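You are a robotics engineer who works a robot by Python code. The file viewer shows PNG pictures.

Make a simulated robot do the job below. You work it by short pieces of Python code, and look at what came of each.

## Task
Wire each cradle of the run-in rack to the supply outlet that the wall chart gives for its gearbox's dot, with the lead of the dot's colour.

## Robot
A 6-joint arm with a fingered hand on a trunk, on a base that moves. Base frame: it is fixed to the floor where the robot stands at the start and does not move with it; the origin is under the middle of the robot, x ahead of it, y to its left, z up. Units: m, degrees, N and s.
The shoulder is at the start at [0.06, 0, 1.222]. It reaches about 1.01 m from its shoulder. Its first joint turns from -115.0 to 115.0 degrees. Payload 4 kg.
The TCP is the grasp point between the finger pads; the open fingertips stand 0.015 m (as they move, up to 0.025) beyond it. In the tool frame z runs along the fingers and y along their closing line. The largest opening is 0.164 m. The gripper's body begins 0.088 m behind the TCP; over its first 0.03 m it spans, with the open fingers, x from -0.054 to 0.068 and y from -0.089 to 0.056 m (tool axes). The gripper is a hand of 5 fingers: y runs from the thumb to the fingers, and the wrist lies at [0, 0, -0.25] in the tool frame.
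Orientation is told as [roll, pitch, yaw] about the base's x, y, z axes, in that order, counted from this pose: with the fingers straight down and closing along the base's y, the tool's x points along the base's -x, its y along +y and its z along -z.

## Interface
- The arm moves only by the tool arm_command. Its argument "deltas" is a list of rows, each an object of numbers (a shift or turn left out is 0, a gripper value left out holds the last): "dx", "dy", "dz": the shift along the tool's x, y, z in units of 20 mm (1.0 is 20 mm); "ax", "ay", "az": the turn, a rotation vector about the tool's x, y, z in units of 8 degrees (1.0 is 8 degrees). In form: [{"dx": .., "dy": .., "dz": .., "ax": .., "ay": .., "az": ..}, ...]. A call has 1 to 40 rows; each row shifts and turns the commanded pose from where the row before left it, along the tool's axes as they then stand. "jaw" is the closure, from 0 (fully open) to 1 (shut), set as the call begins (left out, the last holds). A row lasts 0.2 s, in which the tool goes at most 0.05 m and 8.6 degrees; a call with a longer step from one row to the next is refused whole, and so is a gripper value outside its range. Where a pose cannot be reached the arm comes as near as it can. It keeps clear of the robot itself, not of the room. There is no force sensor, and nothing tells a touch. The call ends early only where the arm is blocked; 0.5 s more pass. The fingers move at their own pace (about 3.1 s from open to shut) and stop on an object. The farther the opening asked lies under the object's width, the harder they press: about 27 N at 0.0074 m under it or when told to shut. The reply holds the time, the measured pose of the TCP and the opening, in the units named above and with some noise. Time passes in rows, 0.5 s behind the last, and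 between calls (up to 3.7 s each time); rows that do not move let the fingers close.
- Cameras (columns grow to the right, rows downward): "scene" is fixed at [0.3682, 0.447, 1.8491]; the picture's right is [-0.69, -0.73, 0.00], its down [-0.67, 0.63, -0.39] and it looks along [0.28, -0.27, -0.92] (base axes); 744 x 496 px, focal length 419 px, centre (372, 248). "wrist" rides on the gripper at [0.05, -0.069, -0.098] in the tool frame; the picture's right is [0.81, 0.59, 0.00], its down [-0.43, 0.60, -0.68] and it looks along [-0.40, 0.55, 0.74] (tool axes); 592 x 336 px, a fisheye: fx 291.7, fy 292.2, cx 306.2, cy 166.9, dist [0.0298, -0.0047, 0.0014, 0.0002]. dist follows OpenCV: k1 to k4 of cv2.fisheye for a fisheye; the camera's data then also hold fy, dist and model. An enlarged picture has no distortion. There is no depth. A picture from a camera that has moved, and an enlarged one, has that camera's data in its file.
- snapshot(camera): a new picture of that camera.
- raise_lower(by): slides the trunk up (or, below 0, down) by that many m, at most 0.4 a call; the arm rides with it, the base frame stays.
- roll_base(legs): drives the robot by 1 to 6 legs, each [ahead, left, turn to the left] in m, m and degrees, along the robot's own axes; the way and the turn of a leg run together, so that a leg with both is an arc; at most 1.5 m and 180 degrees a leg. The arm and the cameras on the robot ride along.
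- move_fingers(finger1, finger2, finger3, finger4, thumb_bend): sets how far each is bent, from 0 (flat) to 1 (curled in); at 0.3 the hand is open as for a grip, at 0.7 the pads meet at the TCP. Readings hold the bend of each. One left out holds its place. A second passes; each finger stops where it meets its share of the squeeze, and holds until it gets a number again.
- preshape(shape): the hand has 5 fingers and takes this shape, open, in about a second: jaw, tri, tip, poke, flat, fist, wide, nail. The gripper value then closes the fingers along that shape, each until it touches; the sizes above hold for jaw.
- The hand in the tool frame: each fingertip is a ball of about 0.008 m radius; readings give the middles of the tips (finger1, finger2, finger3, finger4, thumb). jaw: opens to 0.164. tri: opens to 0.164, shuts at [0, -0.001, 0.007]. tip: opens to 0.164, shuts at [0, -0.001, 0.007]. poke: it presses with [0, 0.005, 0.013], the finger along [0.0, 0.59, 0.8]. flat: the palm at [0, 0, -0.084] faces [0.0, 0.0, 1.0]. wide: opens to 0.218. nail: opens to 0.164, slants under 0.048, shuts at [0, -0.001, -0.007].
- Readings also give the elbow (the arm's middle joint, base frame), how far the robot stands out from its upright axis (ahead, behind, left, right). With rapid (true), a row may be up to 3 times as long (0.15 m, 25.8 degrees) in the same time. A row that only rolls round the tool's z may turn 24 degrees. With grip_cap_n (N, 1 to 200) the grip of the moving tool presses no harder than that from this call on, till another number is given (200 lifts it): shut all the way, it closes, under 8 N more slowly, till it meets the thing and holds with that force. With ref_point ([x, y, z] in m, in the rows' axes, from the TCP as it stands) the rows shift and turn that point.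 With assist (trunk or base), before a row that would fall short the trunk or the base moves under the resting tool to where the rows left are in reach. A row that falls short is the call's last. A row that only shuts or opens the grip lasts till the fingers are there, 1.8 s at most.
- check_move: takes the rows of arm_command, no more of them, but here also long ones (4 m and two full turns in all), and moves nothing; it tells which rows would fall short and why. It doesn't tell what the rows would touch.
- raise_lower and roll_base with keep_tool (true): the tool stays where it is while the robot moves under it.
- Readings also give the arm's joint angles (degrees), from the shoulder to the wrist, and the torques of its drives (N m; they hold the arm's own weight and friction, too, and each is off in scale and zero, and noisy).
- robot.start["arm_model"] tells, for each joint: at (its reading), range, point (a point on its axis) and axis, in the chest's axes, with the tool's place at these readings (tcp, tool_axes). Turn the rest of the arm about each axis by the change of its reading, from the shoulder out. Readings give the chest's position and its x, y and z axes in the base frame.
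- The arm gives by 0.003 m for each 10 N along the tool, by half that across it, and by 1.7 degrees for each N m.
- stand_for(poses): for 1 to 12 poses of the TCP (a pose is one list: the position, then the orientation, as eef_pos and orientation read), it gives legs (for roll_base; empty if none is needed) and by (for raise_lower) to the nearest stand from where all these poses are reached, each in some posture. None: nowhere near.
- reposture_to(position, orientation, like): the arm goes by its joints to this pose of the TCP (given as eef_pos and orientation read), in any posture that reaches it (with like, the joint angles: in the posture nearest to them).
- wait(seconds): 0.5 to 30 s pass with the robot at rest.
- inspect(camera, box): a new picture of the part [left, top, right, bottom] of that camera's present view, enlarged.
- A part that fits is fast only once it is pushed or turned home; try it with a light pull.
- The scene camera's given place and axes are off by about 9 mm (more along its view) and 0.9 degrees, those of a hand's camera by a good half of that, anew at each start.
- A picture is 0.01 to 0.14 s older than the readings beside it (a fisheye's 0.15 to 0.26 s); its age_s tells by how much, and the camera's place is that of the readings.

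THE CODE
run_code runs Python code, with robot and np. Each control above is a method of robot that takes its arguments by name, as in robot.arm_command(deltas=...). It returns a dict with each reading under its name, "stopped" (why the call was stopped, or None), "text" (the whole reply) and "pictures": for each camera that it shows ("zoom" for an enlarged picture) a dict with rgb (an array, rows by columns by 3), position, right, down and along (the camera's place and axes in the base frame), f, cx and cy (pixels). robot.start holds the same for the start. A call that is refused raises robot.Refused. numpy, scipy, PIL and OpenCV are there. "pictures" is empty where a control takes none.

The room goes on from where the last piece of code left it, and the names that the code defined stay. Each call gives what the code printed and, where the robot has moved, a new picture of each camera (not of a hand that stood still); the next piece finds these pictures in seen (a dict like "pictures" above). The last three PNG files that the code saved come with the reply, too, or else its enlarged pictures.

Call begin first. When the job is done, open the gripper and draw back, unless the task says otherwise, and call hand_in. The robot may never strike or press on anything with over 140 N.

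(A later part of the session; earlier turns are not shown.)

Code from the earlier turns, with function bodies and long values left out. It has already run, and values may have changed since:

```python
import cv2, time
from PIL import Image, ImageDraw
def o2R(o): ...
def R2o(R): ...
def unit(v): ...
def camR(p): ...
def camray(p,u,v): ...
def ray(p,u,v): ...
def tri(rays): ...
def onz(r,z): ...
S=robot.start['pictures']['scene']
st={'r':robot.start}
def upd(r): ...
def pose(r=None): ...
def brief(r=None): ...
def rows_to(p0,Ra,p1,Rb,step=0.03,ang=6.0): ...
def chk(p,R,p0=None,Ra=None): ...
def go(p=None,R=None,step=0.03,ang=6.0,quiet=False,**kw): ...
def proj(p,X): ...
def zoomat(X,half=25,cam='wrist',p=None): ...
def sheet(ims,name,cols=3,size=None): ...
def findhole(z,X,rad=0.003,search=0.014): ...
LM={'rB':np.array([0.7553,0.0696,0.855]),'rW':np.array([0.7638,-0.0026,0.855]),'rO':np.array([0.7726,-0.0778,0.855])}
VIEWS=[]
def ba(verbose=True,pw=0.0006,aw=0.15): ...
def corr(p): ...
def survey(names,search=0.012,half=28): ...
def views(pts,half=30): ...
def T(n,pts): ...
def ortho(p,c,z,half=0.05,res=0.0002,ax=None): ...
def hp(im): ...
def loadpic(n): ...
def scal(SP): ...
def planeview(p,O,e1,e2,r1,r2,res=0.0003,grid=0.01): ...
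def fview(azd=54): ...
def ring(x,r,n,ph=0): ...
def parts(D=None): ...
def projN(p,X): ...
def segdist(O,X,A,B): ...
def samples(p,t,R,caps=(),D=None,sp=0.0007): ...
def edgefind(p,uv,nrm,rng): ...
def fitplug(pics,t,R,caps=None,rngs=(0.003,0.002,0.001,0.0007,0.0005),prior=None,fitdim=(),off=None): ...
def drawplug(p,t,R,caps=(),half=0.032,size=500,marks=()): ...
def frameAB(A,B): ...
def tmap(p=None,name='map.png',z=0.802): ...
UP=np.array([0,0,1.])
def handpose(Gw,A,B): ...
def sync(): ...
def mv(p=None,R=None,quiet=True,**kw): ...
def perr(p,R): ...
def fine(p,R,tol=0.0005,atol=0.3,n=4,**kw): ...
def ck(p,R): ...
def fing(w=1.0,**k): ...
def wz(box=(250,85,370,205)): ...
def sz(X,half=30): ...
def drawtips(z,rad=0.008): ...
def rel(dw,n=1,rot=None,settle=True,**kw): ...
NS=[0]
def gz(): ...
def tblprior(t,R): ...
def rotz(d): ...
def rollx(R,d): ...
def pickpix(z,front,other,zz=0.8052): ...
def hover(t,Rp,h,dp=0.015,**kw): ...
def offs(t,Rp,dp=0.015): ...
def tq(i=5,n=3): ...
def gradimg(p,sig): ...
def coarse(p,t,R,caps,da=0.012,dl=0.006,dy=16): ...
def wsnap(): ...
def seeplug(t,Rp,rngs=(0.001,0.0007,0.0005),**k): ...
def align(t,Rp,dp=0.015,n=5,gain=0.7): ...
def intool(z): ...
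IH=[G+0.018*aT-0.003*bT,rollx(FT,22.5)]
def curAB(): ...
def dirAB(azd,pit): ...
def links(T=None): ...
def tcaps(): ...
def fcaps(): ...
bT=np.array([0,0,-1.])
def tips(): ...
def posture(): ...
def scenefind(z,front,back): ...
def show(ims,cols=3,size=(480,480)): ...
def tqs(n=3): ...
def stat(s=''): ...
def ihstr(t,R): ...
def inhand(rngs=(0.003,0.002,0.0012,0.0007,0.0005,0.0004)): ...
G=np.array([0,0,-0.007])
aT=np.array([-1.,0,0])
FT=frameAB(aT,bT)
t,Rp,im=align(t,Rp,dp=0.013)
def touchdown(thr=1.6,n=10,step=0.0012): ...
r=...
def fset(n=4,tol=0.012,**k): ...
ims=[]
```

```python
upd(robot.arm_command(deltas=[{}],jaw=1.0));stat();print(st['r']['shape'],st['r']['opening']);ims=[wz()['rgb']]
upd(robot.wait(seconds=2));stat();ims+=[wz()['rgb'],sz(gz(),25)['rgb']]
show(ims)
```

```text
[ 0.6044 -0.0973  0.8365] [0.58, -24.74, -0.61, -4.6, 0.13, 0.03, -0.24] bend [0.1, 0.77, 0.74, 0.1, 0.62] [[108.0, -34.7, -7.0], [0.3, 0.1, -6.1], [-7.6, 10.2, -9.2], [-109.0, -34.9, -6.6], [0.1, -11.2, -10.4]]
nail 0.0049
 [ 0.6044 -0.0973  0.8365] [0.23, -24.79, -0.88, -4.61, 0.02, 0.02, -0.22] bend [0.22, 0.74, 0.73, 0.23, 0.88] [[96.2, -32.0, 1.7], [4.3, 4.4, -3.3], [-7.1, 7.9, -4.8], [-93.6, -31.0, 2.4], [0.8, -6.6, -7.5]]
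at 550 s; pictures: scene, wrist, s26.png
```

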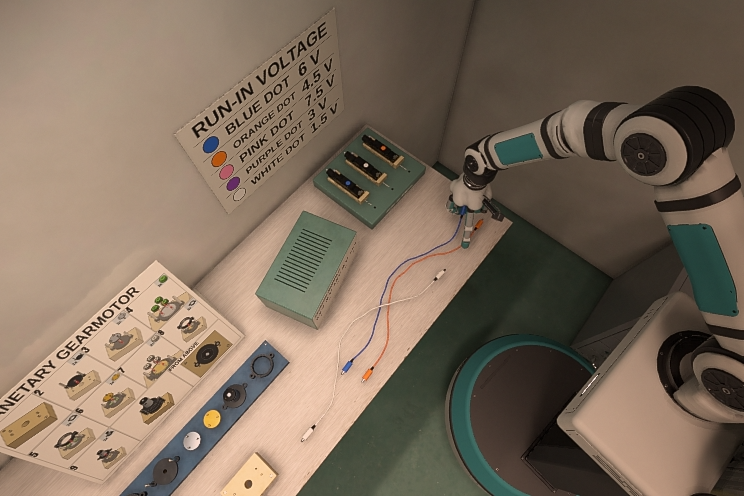

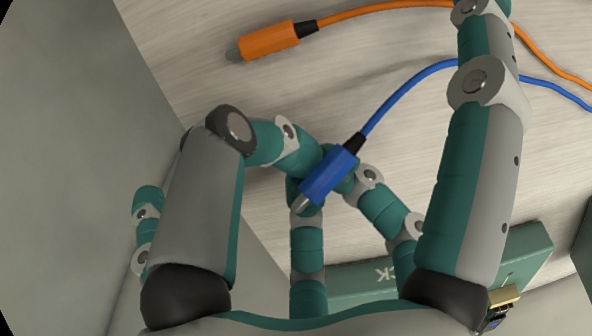

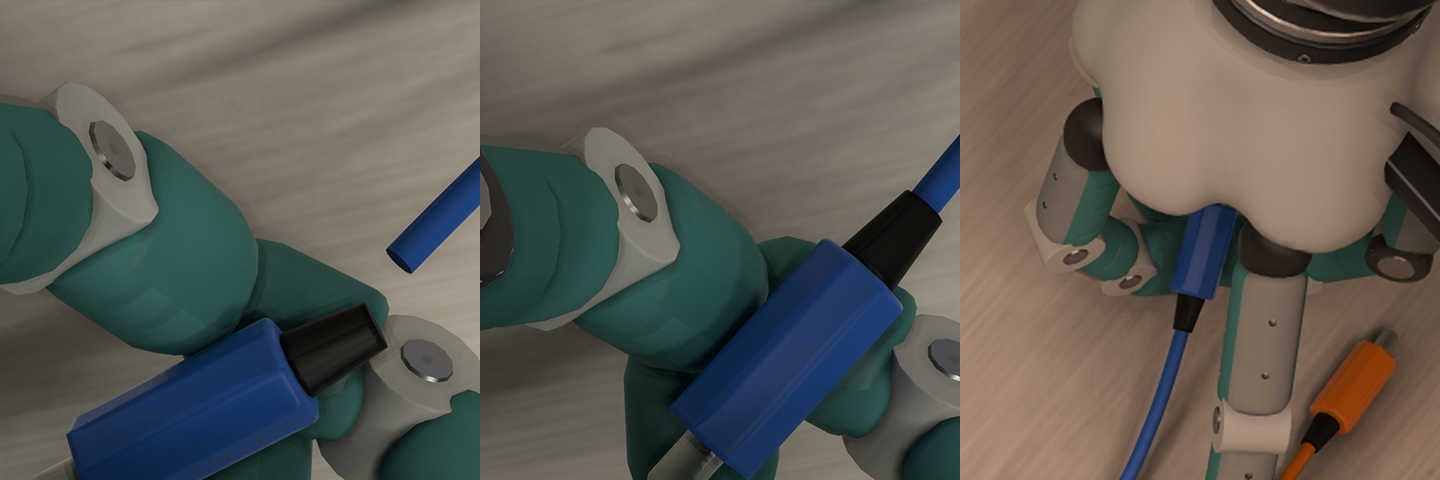

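```python
rel([0,0,0.814-gz()[2]],4)
upd(robot.arm_command(deltas=[{}]*3,jaw=0.88));upd(robot.arm_command(deltas=[{}]*5,jaw=0.8));stat();ims=[wz()['rgb']]
upd(robot.arm_command(deltas=[{}]*3,jaw=0.72))
rel([0,0,0.025],4);stat()
t,Rp,im=seeplug(t,Rp);print(t,Rp[:,0]);show(ims+[im,sz(gz(),40)['rgb']])
```

```text
[ 0.6056 -0.0984  0.811 ] [0.47, -24.8, -0.65, -4.34, 0.07, 0.01, -0.2] bend [0.0, 0.68, 0.68, 0.0, 0.56] [[109.5, -35.6, -8.9], [14.7, 19.3, -7.4], [-13.9, 20.4, -7.7], [-111.9, -35.7, -9.7], [0.6, -24.1, -7.0]]
 [ 0.6046 -0.0979  0.8383] [0.67, -24.31, -0.72, -4.48, -0.03, -0.01, -0.19] bend [0.0, 0.63, 0.63, 0.0, 0.52] [[109.5, -35.6, -8.9], [18.2, 24.8, -6.7], [-18.7, 25.2, -7.0], [-111.3, -35.8, -10.3], [-0.4, -30.4, -7.0]]
[ 0.6058 -0.1064  0.8063] [ 0.5092 -0.8607  0.0013]
at 558 s; pictures: scene, wrist, s27.png
```

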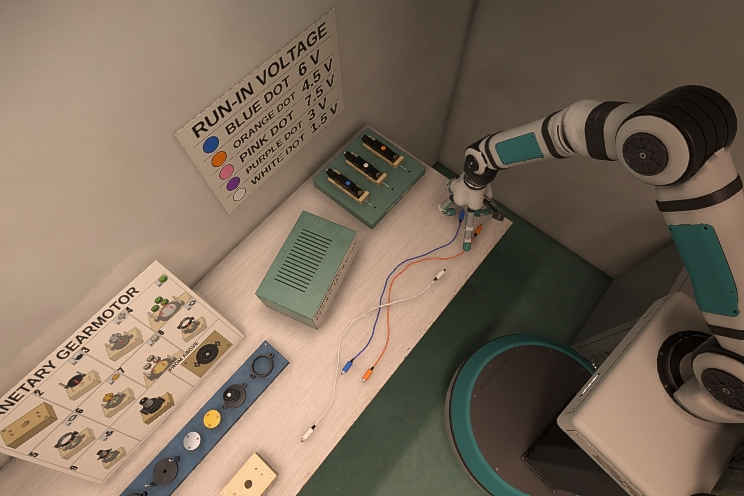

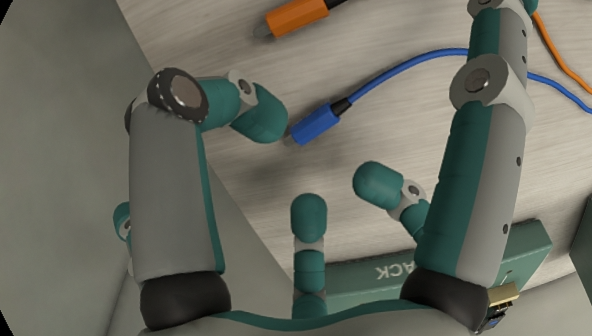

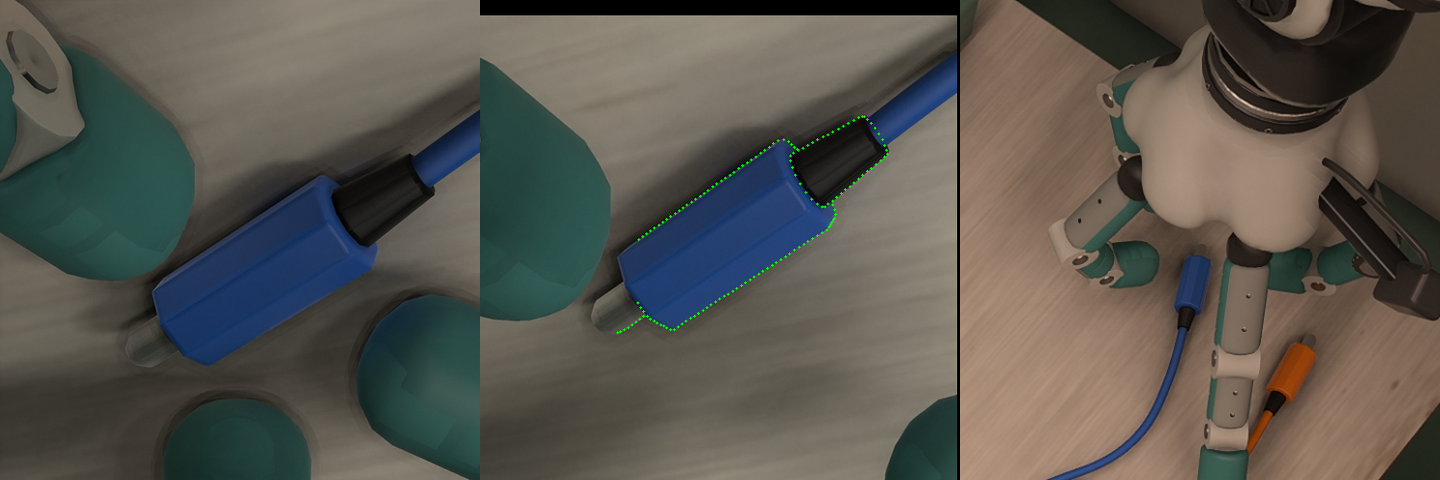

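```python
def nailpick(t,Rp,dp=0.0165,cap=5):
    global aT,FT,G
    aT=unit([-1.,-0.06,0]);FT=frameAB(aT,bT);G=np.array([0,-0.0012,-0.007])
    upd(robot.arm_command(deltas=[{}]*4,jaw=0.83,grip_cap_n=200))
    hover(t,Rp,0.824,dp=dp);t,Rp,im=align(t,Rp,dp=dp,n=4)
    rel([0,0,0.8115-gz()[2]],3);touchdown(thr=1.3)
    upd(robot.arm_command(deltas=[{}]*8,jaw=1.0,grip_cap_n=cap));upd(robot.wait(seconds=0.5));print('opening',st['r']['opening'])
    rel([0,0,0.016],2);rel([0,0,0.014],2);stat()
    IH[:]=[G+dp*aT+[0,0,-0.0007],rollx(FT,22.5)]
    return [im,inhand()]
ims=nailpick(t,Rp)
rel([0,0,0],grip_cap_n=9)
for i in range(5):
    r=upd(robot.move_fingers(finger2=0.5));print(r['bend'],r['fingertips'][1])
    if r['bend'][1]<0.6: break
ims.append(inhand())
fset(finger2=0.65);stat();ims.append(inhand())
show(ims,4)
```

```text
off [-1.8 -2.  -0.4] [ 0.5968 -0.0927  0.8232]
  off [ 0.9  0.6 -0.4] [ 0.5976 -0.091   0.8234]
[ 0.5982 -0.0903  0.8108] [ 0.04 -0.19 -0.01  0.03  0.    0.01  0.  ] [-8.6, -7.0, -7.7, -11.3, -8.1]
[ 0.5987 -0.0883  0.811 ] [-0.12  0.17 -0.05 -0.17 -0.01  0.02 -0.04] [-8.6, -7.0, -7.7, -11.3, -8.1]
[ 0.5976 -0.0906  0.8091] [-0.07  0.04 -0.09  0.05  0.04 -0.03 -0.04] [-8.6, -7.0, -7.7, -11.3, -8.1]
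[ 0.5977 -0.0891  0.8076] [-0.31  0.21 -0.14  0.29  0.06  0.05 -0.02] [-8.6, -7.0, -7.7, -11.3, -8.1]
[ 0.5982 -0.0895  0.8076] [ 0.37  1.28 -0.39  0.58 -0.12  0.04 -0.01] [-8.6, -7.3, -7.2, -11.3, -6.8]
opening 0.0131
 [ 0.5965 -0.0892  0.8365] [1.21, -24.11, -0.7, -5.26, 0.02, 0.06, -0.25] bend [0.18, 0.73, 0.73, 0.18, 0.61] [[96.4, -31.7, 2.0], [8.0, 10.6, -7.4], [-8.4, 11.8, -8.3], [-97.7, -30.8, 1.8], [0.0, -13.5, -8.5]]
front [-17.   -2.8  -7.3] tip [-26.   -3.4  -7.4] axis [-0.998 -0.066 -0.011] theta -0.6
[0.2, 0.66, 0.73, 0.2, 0.62] [0.0134, 0.0187, -0.0034]
[0.2, 0.58, 0.73, 0.21, 0.62] [0.0205, 0.0287, 0.0021]
front [-17.   -2.8  -7.4] tip [-25.8  -4.4  -7.7] axis [-0.983 -0.183 -0.029] theta -1.7
 [ 0.5966 -0.0895  0.8366] [0.87, -24.5, -0.93, -4.54, 0.12, 0.03, -0.22] bend [0.2, 0.65, 0.73, 0.21, 0.62] [[95.5, -31.6, 2.3], [11.7, 16.6, 4.2], [-7.8, 12.6, -7.0], [-94.5, -31.3, 2.8], [-0.5, -11.3, -8.2]]
front [-17.   -2.8  -7.5] tip [-25.8  -4.6  -7.8] axis [-0.981 -0.193 -0.035] theta -2.0
at 588 s; pictures: scene, wrist, s28.png
```

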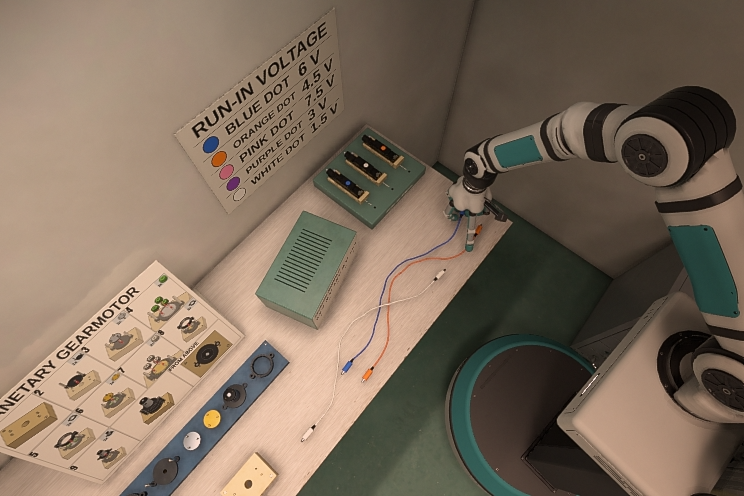

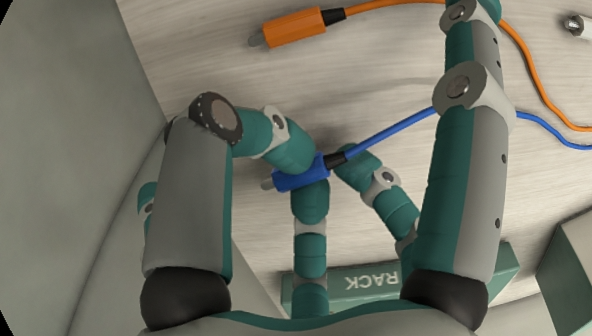

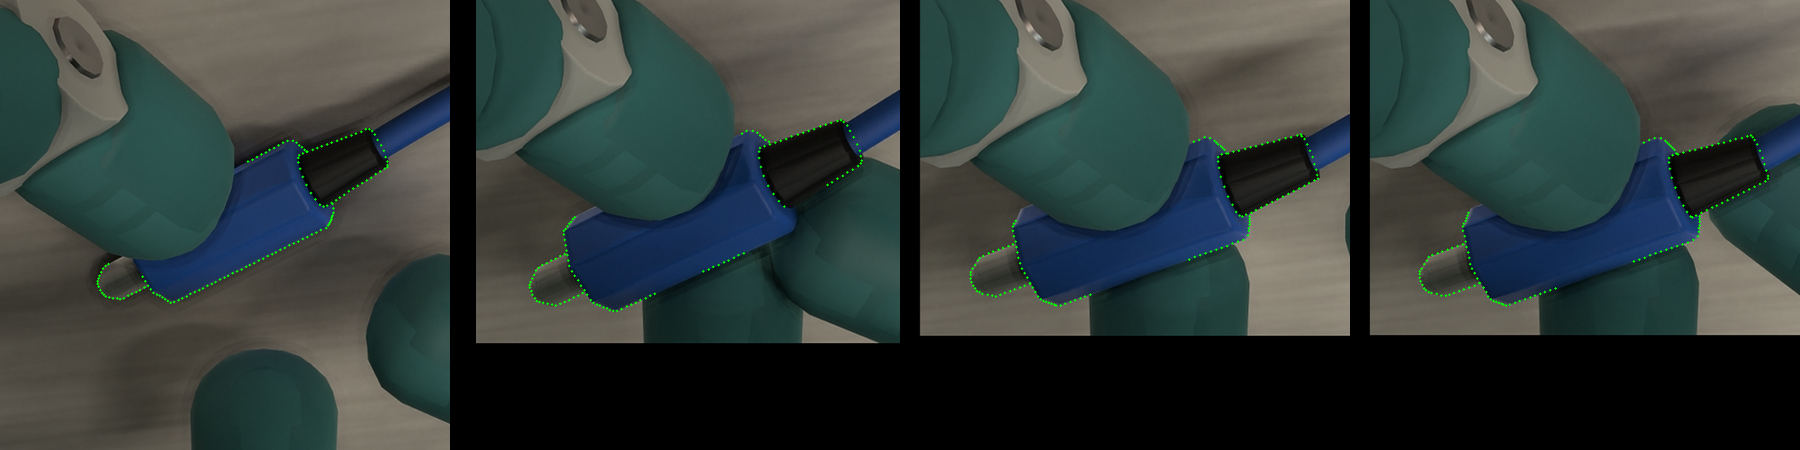

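```python
fset(3,tol=0.002,finger2=0.662);stat();ims=[inhand()]
upd(robot.arm_command(deltas=[{}],jaw=1.0));stat();print(st['r']['shape'],st['r']['opening']);ims+=[wz()['rgb']]
upd(robot.wait(seconds=2));stat();ims+=[wz()['rgb'],sz(gz(),25)['rgb']]
show(ims,4)
```

```text
[ 0.5966 -0.0895  0.8366] [0.6, -24.72, -0.75, -4.7, 0.11, 0.04, -0.21] bend [0.2, 0.67, 0.73, 0.21, 0.62] [[95.5, -31.6, 2.3], [9.5, 12.1, 4.7], [-7.8, 12.6, -7.0], [-94.5, -31.3, 2.8], [-0.5, -11.3, -8.2]]
front [-17.   -2.8  -7.5] tip [-25.9  -4.5  -7.8] axis [-0.98  -0.194 -0.035] theta -2.0
 [ 0.5966 -0.0895  0.8366] [0.98, -24.73, -0.49, -4.61, 0.06, -0.01, -0.24] bend [0.13, 0.76, 0.74, 0.13, 0.97] [[104.2, -34.2, -3.5], [2.3, 1.3, -5.0], [-8.7, 9.1, -8.9], [-104.9, -34.0, -4.0], [-0.1, -10.6, -10.1]]
nail 0.0052
 [ 0.5966 -0.0895  0.8366] [0.55, -24.59, -1.1, -4.49, 0.02, 0.04, -0.21] bend [0.24, 0.74, 0.74, 0.23, 0.9] [[91.9, -30.5, 4.3], [4.3, 3.0, -3.7], [-7.2, 6.4, -5.9], [-92.6, -29.9, 2.9], [-0.4, -7.7, -8.1]]
at 593 s; pictures: scene, wrist, s29.png
```

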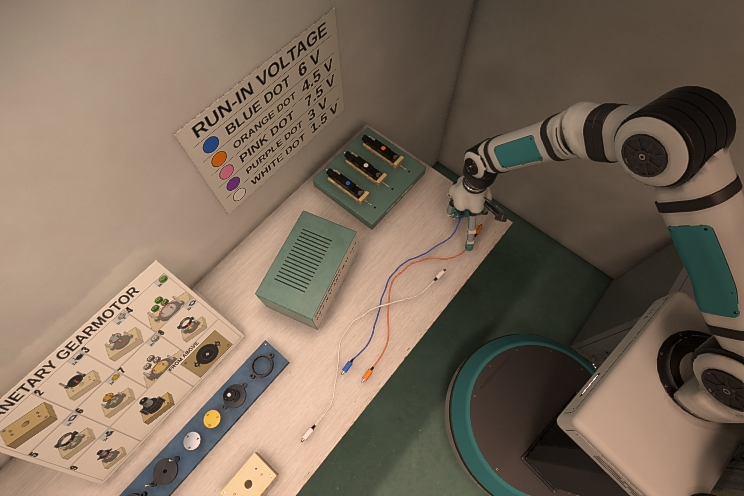

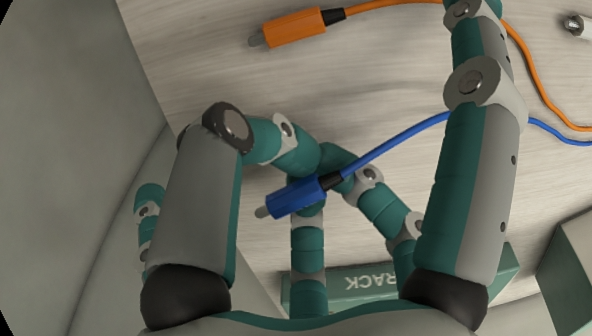

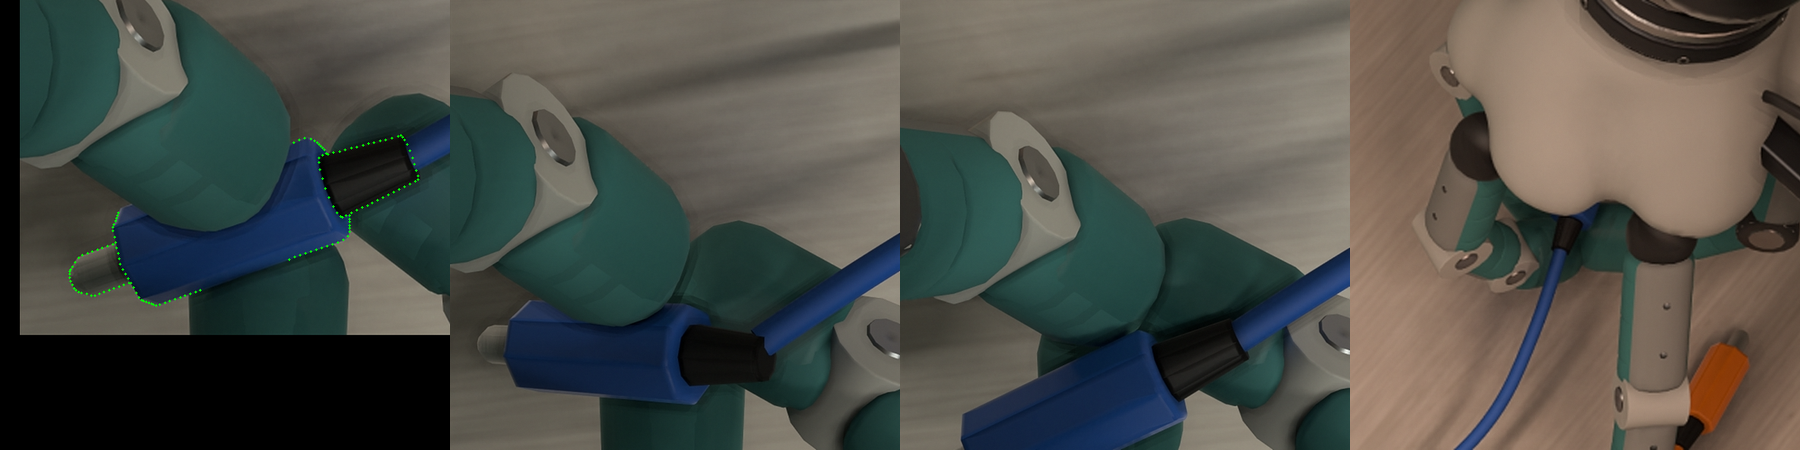

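```python
def setdown():
    rel([0,0,0.813-gz()[2]],4)
    upd(robot.arm_command(deltas=[{}]*3,jaw=0.88));upd(robot.arm_command(deltas=[{}]*5,jaw=0.8));upd(robot.arm_command(deltas=[{}]*3,jaw=0.72))
    rel([0,0,0.025],4)
setdown();t,Rp,im=seeplug(t,Rp);print(t,Rp[:,0]);show([im,sz(gz(),40)['rgb']])
```

```text
[ 0.6061 -0.1129  0.8052] [ 0.4028 -0.9153  0.0004]
at 601 s; pictures: scene, wrist, s30.png
```

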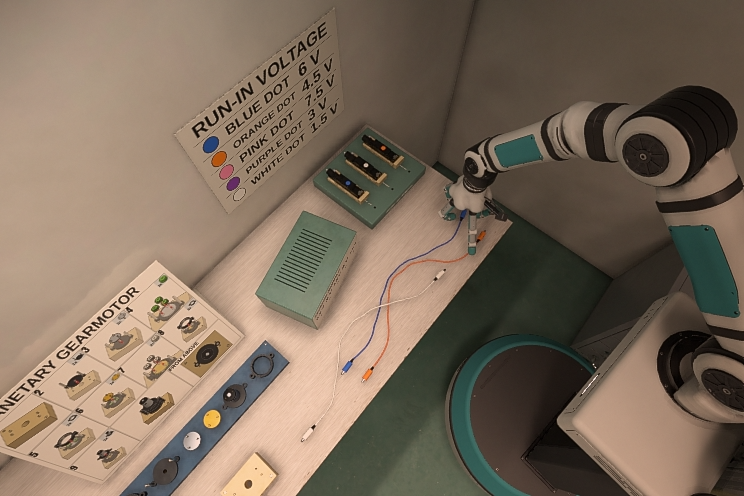

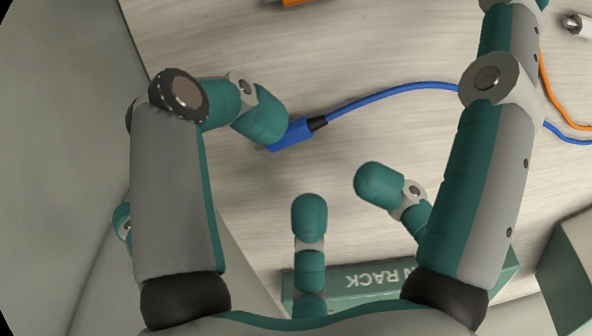

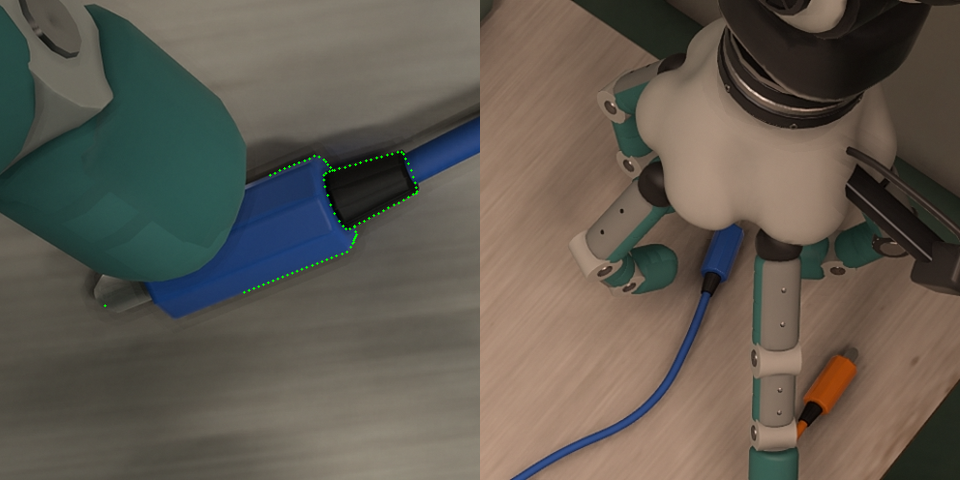

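```python
def setdown():
    rel([0,0,0.813-gz()[2]],4)
    upd(robot.arm_command(deltas=[{}]*3,jaw=0.88));upd(robot.arm_command(deltas=[{}]*5,jaw=0.83))
    rel([0,0,0.025],4)
def f2low(b=0.655):
    rel([0,0,0],grip_cap_n=9,settle=False)
    for i in range(5):
        r=upd(robot.move_fingers(finger2=0.5))
        if r['bend'][1]<0.6: break
    fset(3,tol=0.005,finger2=0.6);fset(3,tol=0.005,finger2=b);stat()
ims=nailpick(t,Rp)
f2low(0.655);ims.append(inhand())
upd(robot.arm_command(deltas=[{}],jaw=0.95));stat();print(st['r']['shape'],st['r']['opening']);ims+=[wz()['rgb']]
upd(robot.wait(seconds=2));stat();ims+=[wz()['rgb'],sz(gz(),25)['rgb']]
show(ims,3)
```

```text
off [-1.1 -0.3  0. ] [ 0.5998 -0.0992  0.8243]
[ 0.5987 -0.0986  0.8097] [-0.04  0.01  0.02  0.35 -0.03  0.05  0.02] [-8.2, -7.7, -8.2, -11.1, -8.1]
[ 0.5993 -0.0988  0.8077] [ 0.23 -0.11 -0.14 -0.01  0.02 -0.01  0.03] [-10.9, -7.7, -8.3, -11.1, -8.1]
[ 0.6008 -0.0988  0.8052] [ 0.1   1.01 -0.01  0.48 -0.07 -0.22  0.07] [-10.9, -7.7, -8.6, -11.1, -8.1]
opening 0.0111
 [ 0.5997 -0.0976  0.8349] [0.7, -24.19, -0.75, -4.74, 0.03, -0.02, -0.2] bend [0.15, 0.73, 0.73, 0.23, 0.61] [[101.8, -33.6, -1.2], [7.8, 10.4, -6.8], [-7.5, 10.9, -8.0], [-94.4, -29.4, 1.2], [-0.1, -13.4, -7.3]]
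front [-14.3  -2.4  -7. ] tip [-23.3  -2.8  -7.2] axis [-0.999 -0.045 -0.025] theta -1.4
 [ 0.5998 -0.0976  0.8348] [0.63, -24.64, -0.8, -4.65, 0.05, 0.0, -0.2] bend [0.2, 0.65, 0.73, 0.26, 0.62] [[96.5, -30.6, 3.3], [10.8, 14.6, 7.5], [-7.9, 11.1, -6.0], [-90.7, -29.9, 5.3], [0.2, -11.9, -8.1]]
front [-13.9  -1.7  -7. ] tip [-22.9  -2.5  -7.2] axis [-0.995 -0.093 -0.021] theta -1.2
 [ 0.5998 -0.0976  0.8348] [0.37, -24.36, -0.65, -4.54, 0.08, 0.04, -0.2] bend [0.2, 0.65, 0.72, 0.26, 0.61] [[96.5, -30.6, 3.3], [11.4, 15.1, 6.8], [-8.2, 13.3, -6.9], [-90.7, -29.9, 5.3], [-0.3, -14.1, -8.4]]
nail 0.0068
 [ 0.5997 -0.0976  0.8348] [0.52, -24.53, -0.89, -4.59, 0.08, 0.0, -0.24] bend [0.2, 0.65, 0.72, 0.26, 0.61] [[96.5, -30.6, 3.3], [12.1, 16.4, 6.0], [-8.3, 12.7, -7.6], [-90.7, -29.9, 5.3], [-0.2, -13.4, -8.6]]
at 630 s; pictures: scene, wrist, s31.png
```

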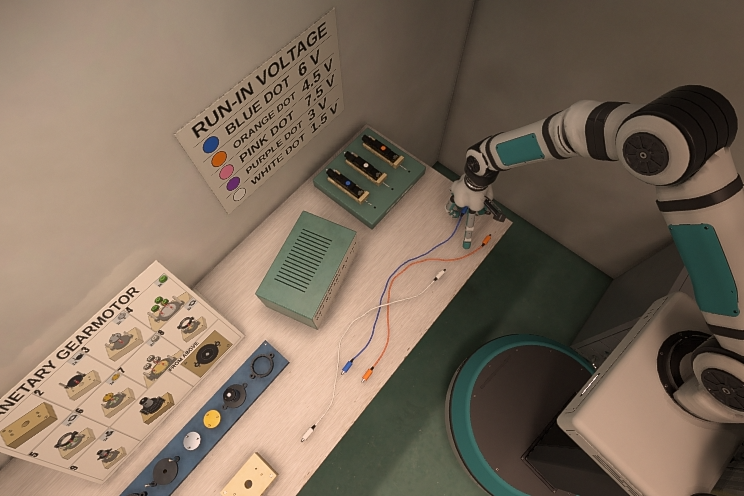

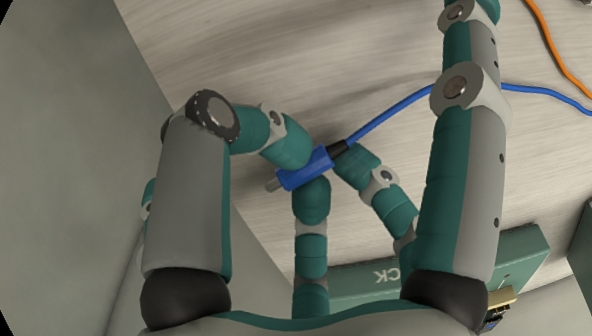

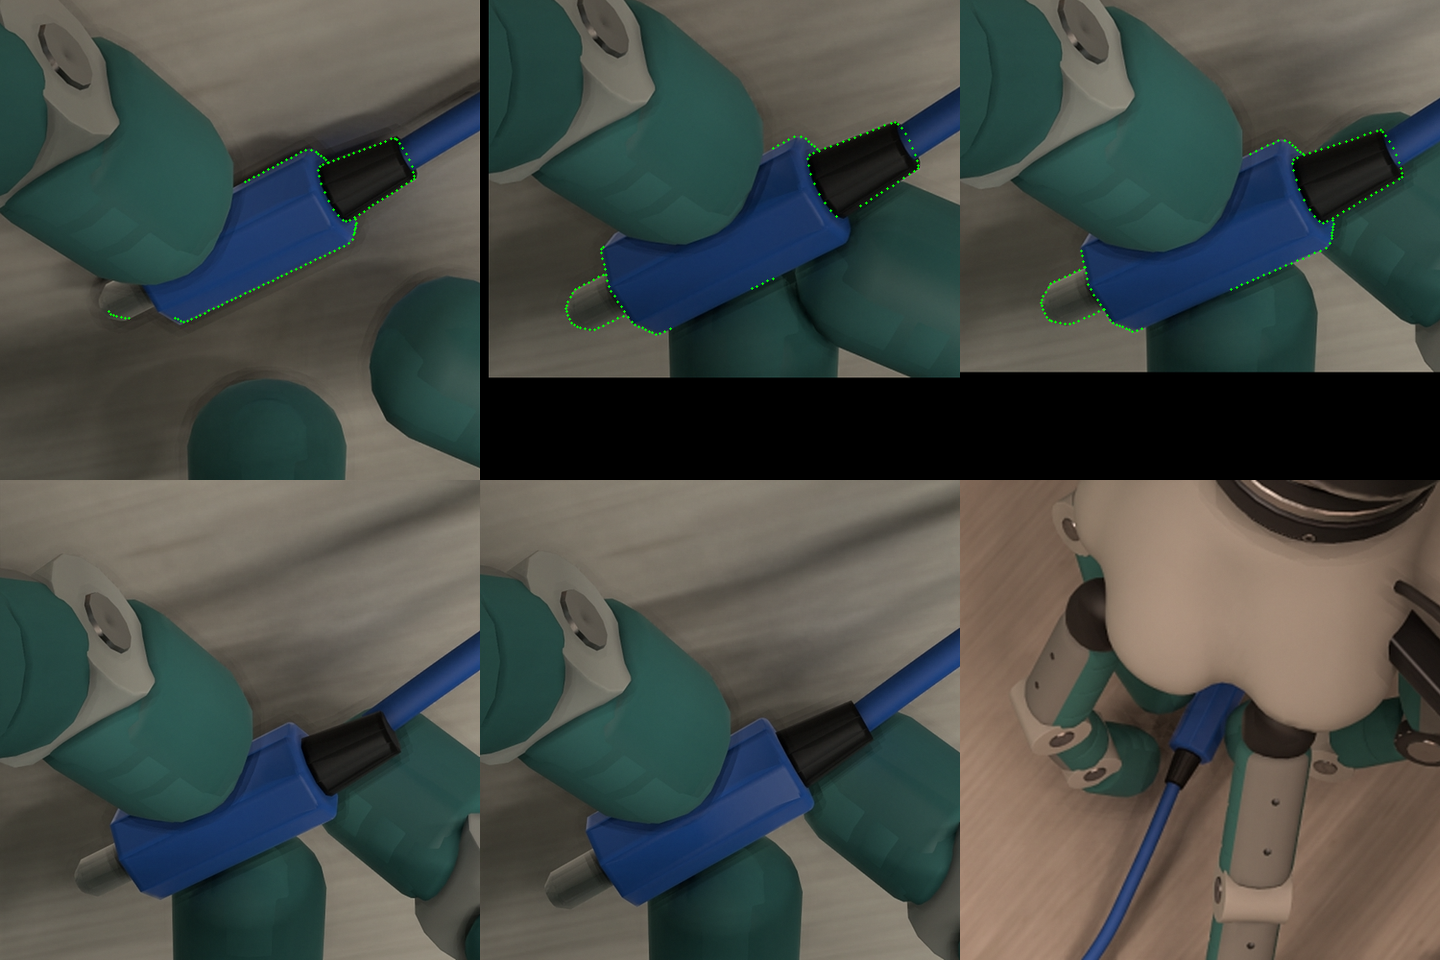

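```python
fset(finger2=0.5);stat();ims=[inhand()]
upd(robot.arm_command(deltas=[{}]*10,jaw=1.0));stat();ims.append(inhand())
print('orange',onz(ray(corr(S),487,241),0.805))
nS=unit(np.cross(UP,LM['s7.5']-LM['s1.5']))*-1;nS=unit(nS*[1,1,0]);eS=unit((LM['s7.5']-LM['s1.5'])*[1,1,0]);print(nS,eS)
ims2=[planeview(VIEWS[i]['z'],LM['s4.5'],eS,-UP,(-0.14,0.14),(-0.07,0.065),0.00032) for i in (8,11)]
show(ims);NS[0]+=1;sheet(ims2,f's{NS[0]}.png',2)
```

```text
[ 0.5997 -0.0976  0.8348] [0.53, -24.62, -1.13, -4.47, 0.07, -0.02, -0.24] bend [0.2, 0.51, 0.72, 0.26, 0.61] [[96.5, -30.6, 3.3], [27.5, 36.9, 6.5], [-8.3, 12.7, -7.6], [-90.7, -29.9, 5.3], [-0.2, -14.5, -8.1]]
front [-13.8  -3.1  -9. ] tip [-22.4  -4.5 -11.2] axis [-0.957 -0.151 -0.246] theta -14.2
 [ 0.5998 -0.0976  0.8348] [0.63, -24.34, -1.07, -4.51, 0.02, 0.08, -0.21] bend [0.0, 0.72, 0.73, 0.0, 0.61] [[112.3, -35.3, -10.3], [8.9, 10.6, -7.0], [-8.3, 12.7, -7.6], [-112.6, -35.6, -10.9], [-0.3, -15.5, -6.7]]
front [-13.6  -3.9  -8.7] tip [-22.1  -5.3 -11.3] axis [-0.946 -0.153 -0.287] theta -16.7
orange [ 0.5012 -0.0876  0.805 ]
[-0.9213 -0.3889  0.    ] [ 0.3889 -0.9213 -0.    ]
at 637 s; pictures: scene, wrist, s32.png, s33.png
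```

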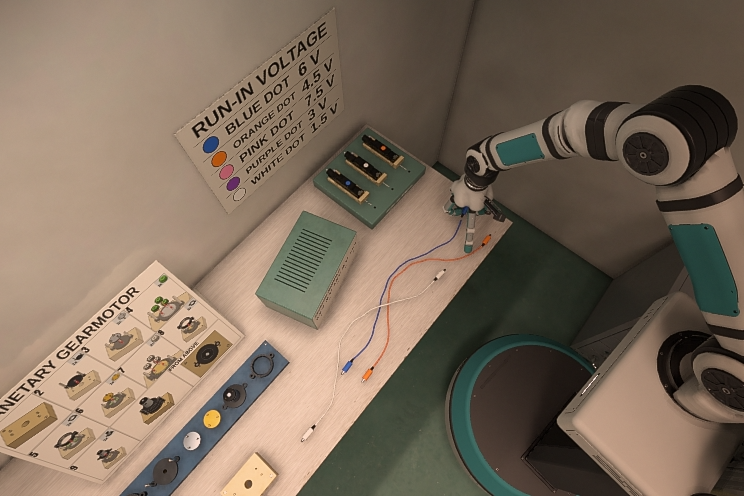

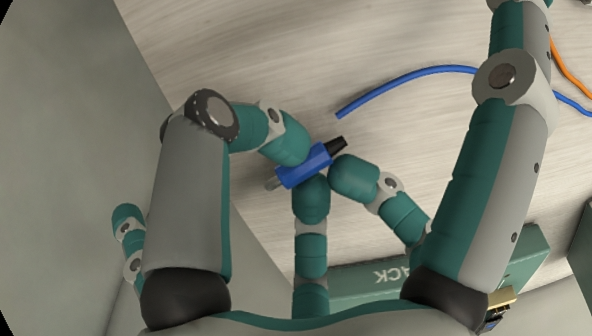

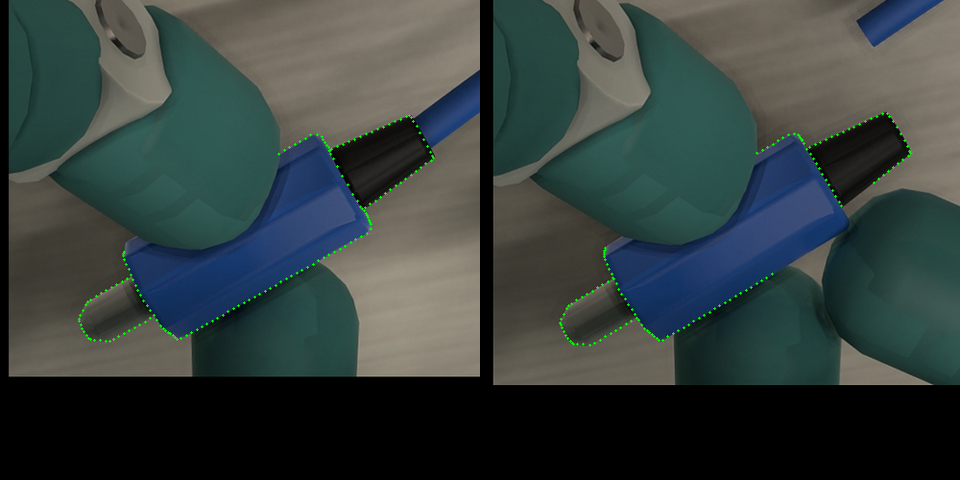

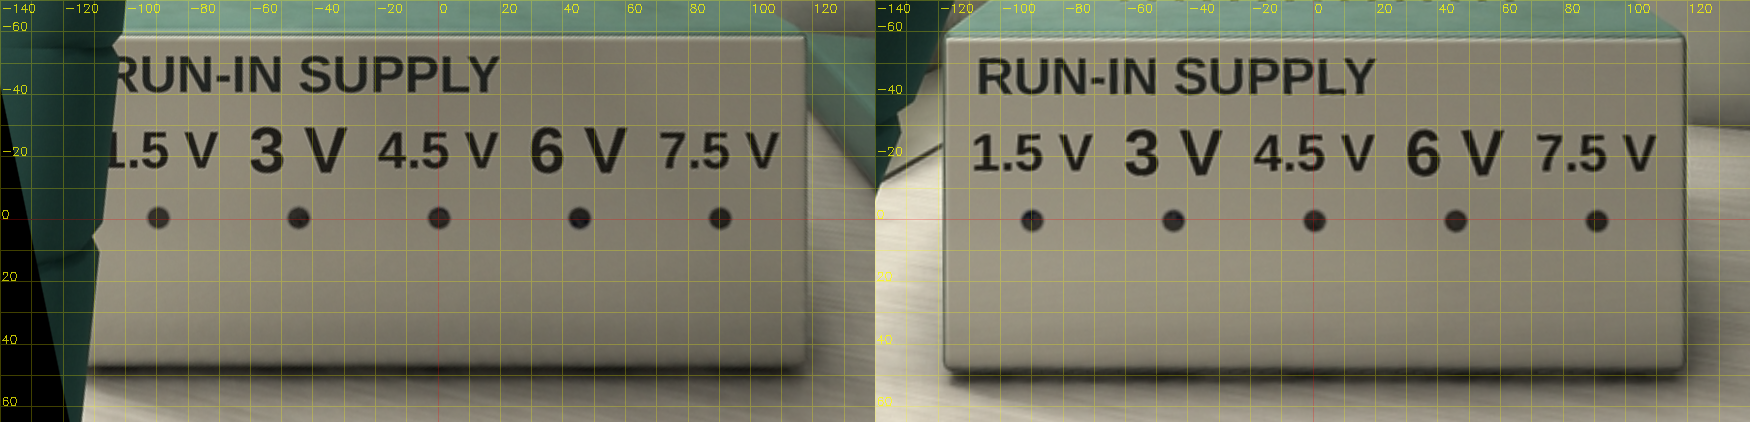

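```python
upd(robot.wait(seconds=1.5));stat();print(st['r']['opening'])
show([wz()['rgb'],sz(gz(),40)['rgb']])
```

```text
[ 0.5998 -0.0976  0.8349] [0.76, -24.64, -0.74, -4.51, 0.05, 0.02, -0.23] bend [0.21, 0.75, 0.74, 0.24, 0.9] [[96.5, -30.7, 1.0], [4.4, 2.9, -4.6], [-6.7, 5.3, -6.7], [-93.0, -29.8, 2.7], [0.0, -6.8, -7.1]]
0.0
at 639 s; pictures: scene, wrist, s34.png
```

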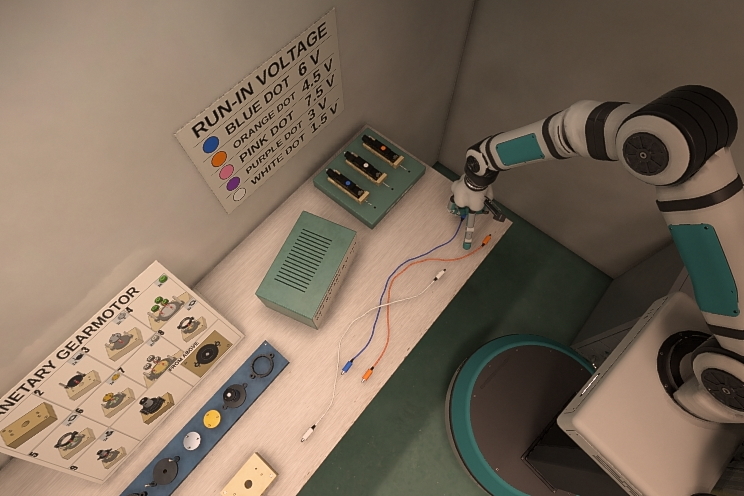

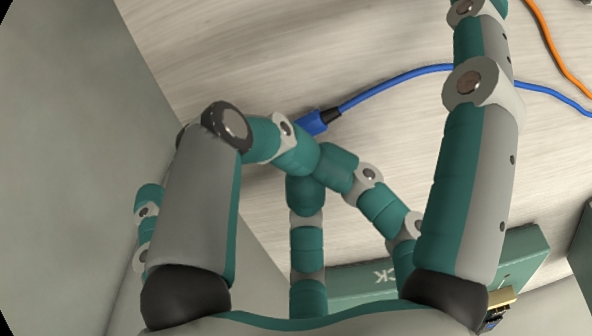

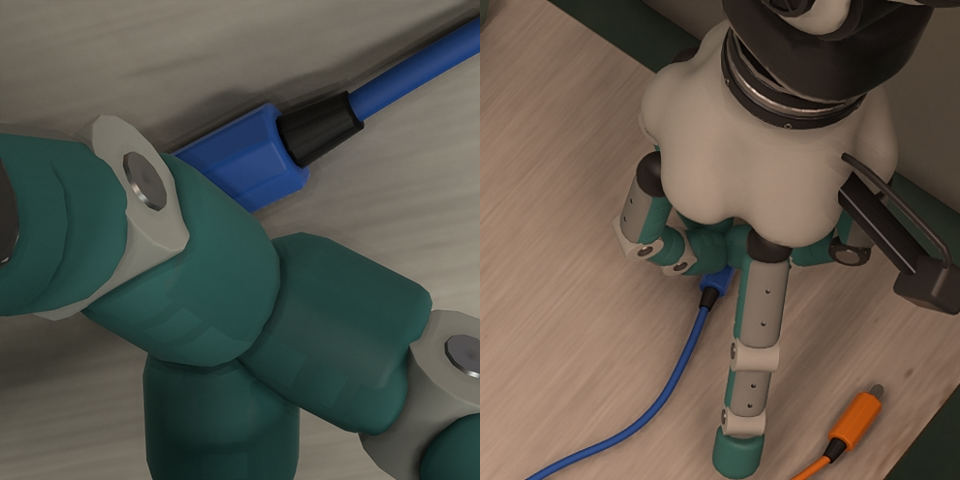

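```python
rel([0,0,0.03],3);upd(robot.arm_command(deltas=[{}]*8,jaw=0.7,grip_cap_n=200))
t,Rp,im=seeplug(t,Rp);print(t,Rp[:,0]);TB=(t,Rp)
mv([0.62,-0.2,1.0],o2R([0,0,-65]))
def tmap(z=0.804,marks=()):
    p=robot.inspect(camera='scene',box=[250,120,560,470])['pictures']['zoom']
    im=planeview(p,np.array([0,0,z]),np.array([0,-1.,0]),np.array([-1.,0,0]),(-0.68,0.22),(-0.92,-0.36),0.00075,0.05)
    for m in marks: cv2.circle(im,(int((0.68-m[1])/0.00075),int((0.92-m[0])/0.00075)),13,(255,0,0),1)
    NS[0]+=1;Image.fromarray(im).save(f's{NS[0]}.png')
def foot(t,Rp,s,dp=0.0165):
    A=unit(Rp[:,0]*[1,1,0]);R=frameAB(A,UP)@frameAB(unit([s,-0.06,0]),bT).T;g=t-dp*A
    return [g+R@v for v in ([.111,-.036,0],[-.111,-.036,0],[0,-.022,0],[0,-.043,0],[.013,.018,0],[.025,.035,0],[-.013,.018,0],[-.025,.035,0])]
tmap(marks=foot(t,Rp,-1));show([im])
```

```text
[ 0.6048 -0.1144  0.8052] [ 0.3918 -0.9201  0.0001]
at 645 s; pictures: scene, wrist, s35.png, s36.png
```

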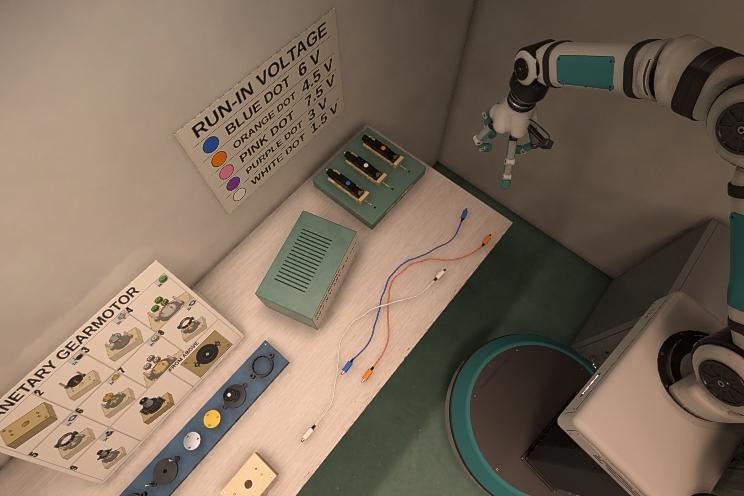

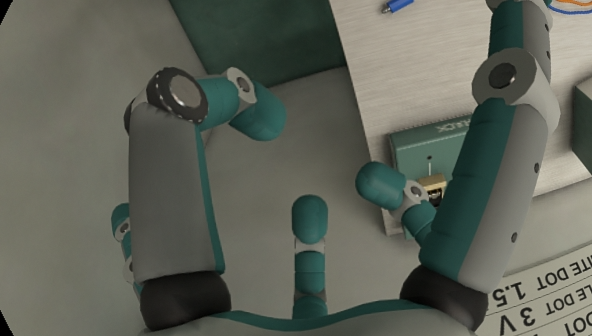

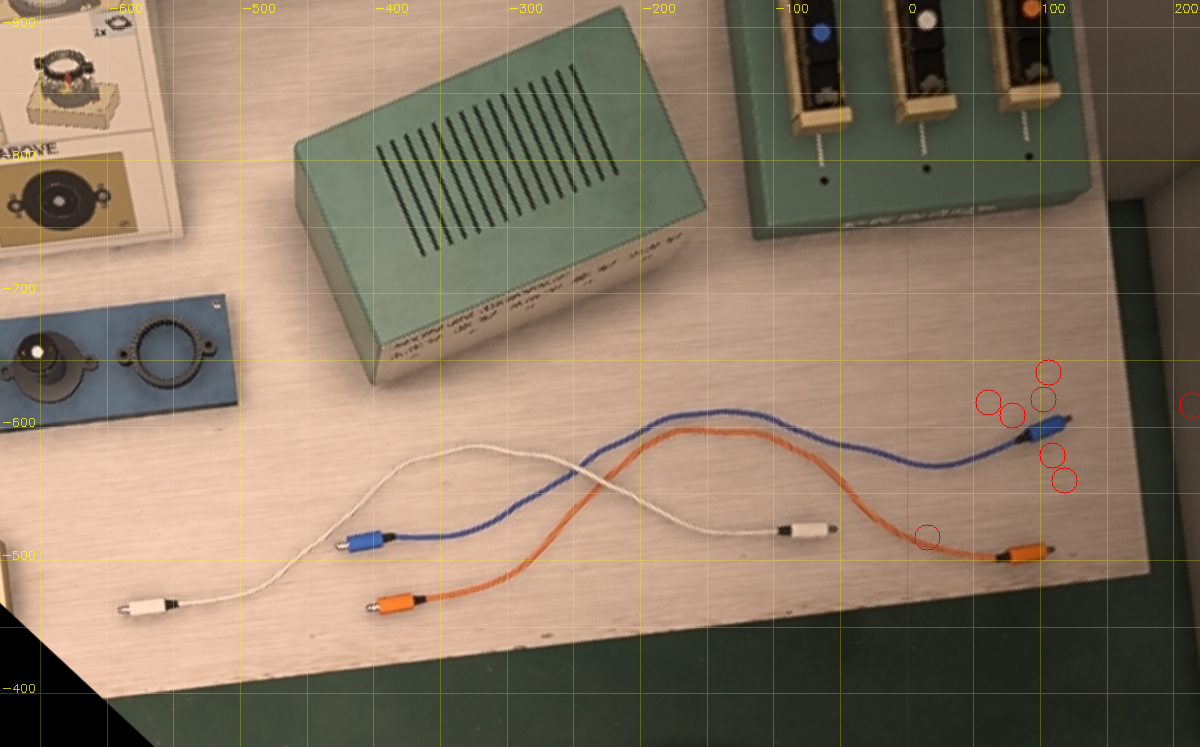

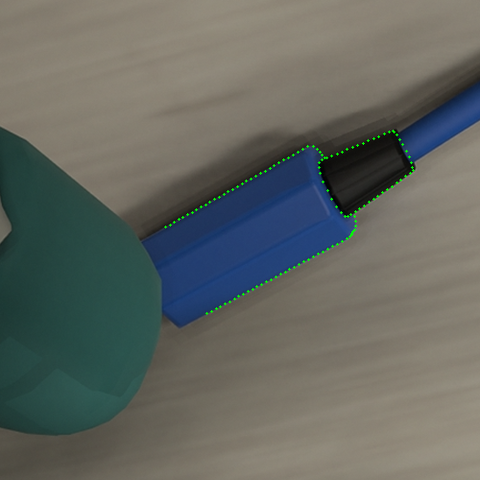

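```python
def nailpick(t,Rp,s=-1,dp=0.0165,cap=5,tilt=0.0,skew=0.06,lift=0.03,first=True):
    global aT,FT,G
    aT=unit([s,-skew,-tilt]);FT=frameAB(aT,bT);G=np.array([0,-0.0012,-0.007])
    if first:
        hover(t,Rp,0.87,dp=dp,jaw=0.7,grip_cap_n=200);hover(t,Rp,0.835,dp=dp);t,Rp,im=seeplug(t,Rp,da=0.006,dl=0.005,dy=8)
    upd(robot.arm_command(deltas=[{}]*4,jaw=0.82,grip_cap_n=200))
    hover(t,Rp,0.822,dp=dp);t,Rp,im=align(t,Rp,dp=dp,n=4)
    rel([0,0,0.8115-gz()[2]],3);touchdown(thr=1.3)
    upd(robot.arm_command(deltas=[{}]*6,jaw=1.0,grip_cap_n=cap));print('opening',st['r']['opening'])
    rel([0,0,0.016],2);rel([0,0,lift-0.016],2);stat()
    IH[:]=[G+dp*aT+[0,0,-0.0007],rollx(FT,22.5)]
    return [im,inhand()]
mv([0.6,-0.1,0.92],o2R([0,0,-65]))
ims=nailpick(*TB,s=-1,dp=0.013,tilt=0.05,skew=0.0)
A,B=dirAB(-120,0)
mv(*handpose([0.635,-0.04,0.835],A,UP),step=0.012,ang=4);stat();ims.append(inhand())
show(ims)
```

```text
off [-1.6  0.5 -0.2] [ 0.5983 -0.1027  0.8228]
  off [-0.9  2.5 -0.1] [ 0.5986 -0.1008  0.8232]
  off [ 2.2 -1.6 -0.2] [ 0.596  -0.1     0.8212]
  off [-0.8 -2.  -0.3] [ 0.5962 -0.1026  0.8219]
[ 0.5977 -0.1022  0.8105] [ 0.3   0.09  0.09 -0.29  0.    0.02  0.01] [-11.1, -7.5, -7.8, -8.5, -7.4]
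[ 0.5971 -0.1003  0.8094] [ 0.14  0.08  0.05 -0.06  0.02 -0.02 -0.01] [-11.1, -7.5, -7.8, -8.5, -7.4]
[ 0.5964 -0.1002  0.8076] [ 0.29  0.87 -0.08  0.52 -0.04  0.03  0.03] [-11.1, -7.5, -7.8, -8.5, -7.4]
opening 0.0121
 [ 0.5955 -0.1023  0.8382] [0.42, -24.46, -0.9, -4.73, 0.08, 0.08, -0.23] bend [0.23, 0.73, 0.73, 0.23, 0.61] [[93.6, -29.9, 3.5], [7.9, 11.0, -6.7], [-8.8, 10.5, -8.0], [-93.7, -30.1, 3.3], [0.2, -14.5, -7.5]]
front [-12.6  -1.7  -7.4] tip [-21.6  -1.7  -8.2] axis [-0.997  0.003 -0.082] theta -4.7
 [ 0.6374 -0.038   0.8353] [0.29, -24.82, -1.17, -5.37, 0.19, -0.04, -0.25] bend [0.23, 0.73, 0.73, 0.23, 0.61] [[93.6, -29.9, 3.5], [7.9, 11.0, -6.7], [-8.8, 10.5, -8.0], [-93.7, -30.1, 3.3], [0.2, -14.5, -7.5]]
front [-12.5  -1.7  -7.5] tip [-21.5  -1.6  -8.2] axis [-0.997  0.013 -0.078] theta -4.5
at 674 s; pictures: scene, wrist, s37.png
```

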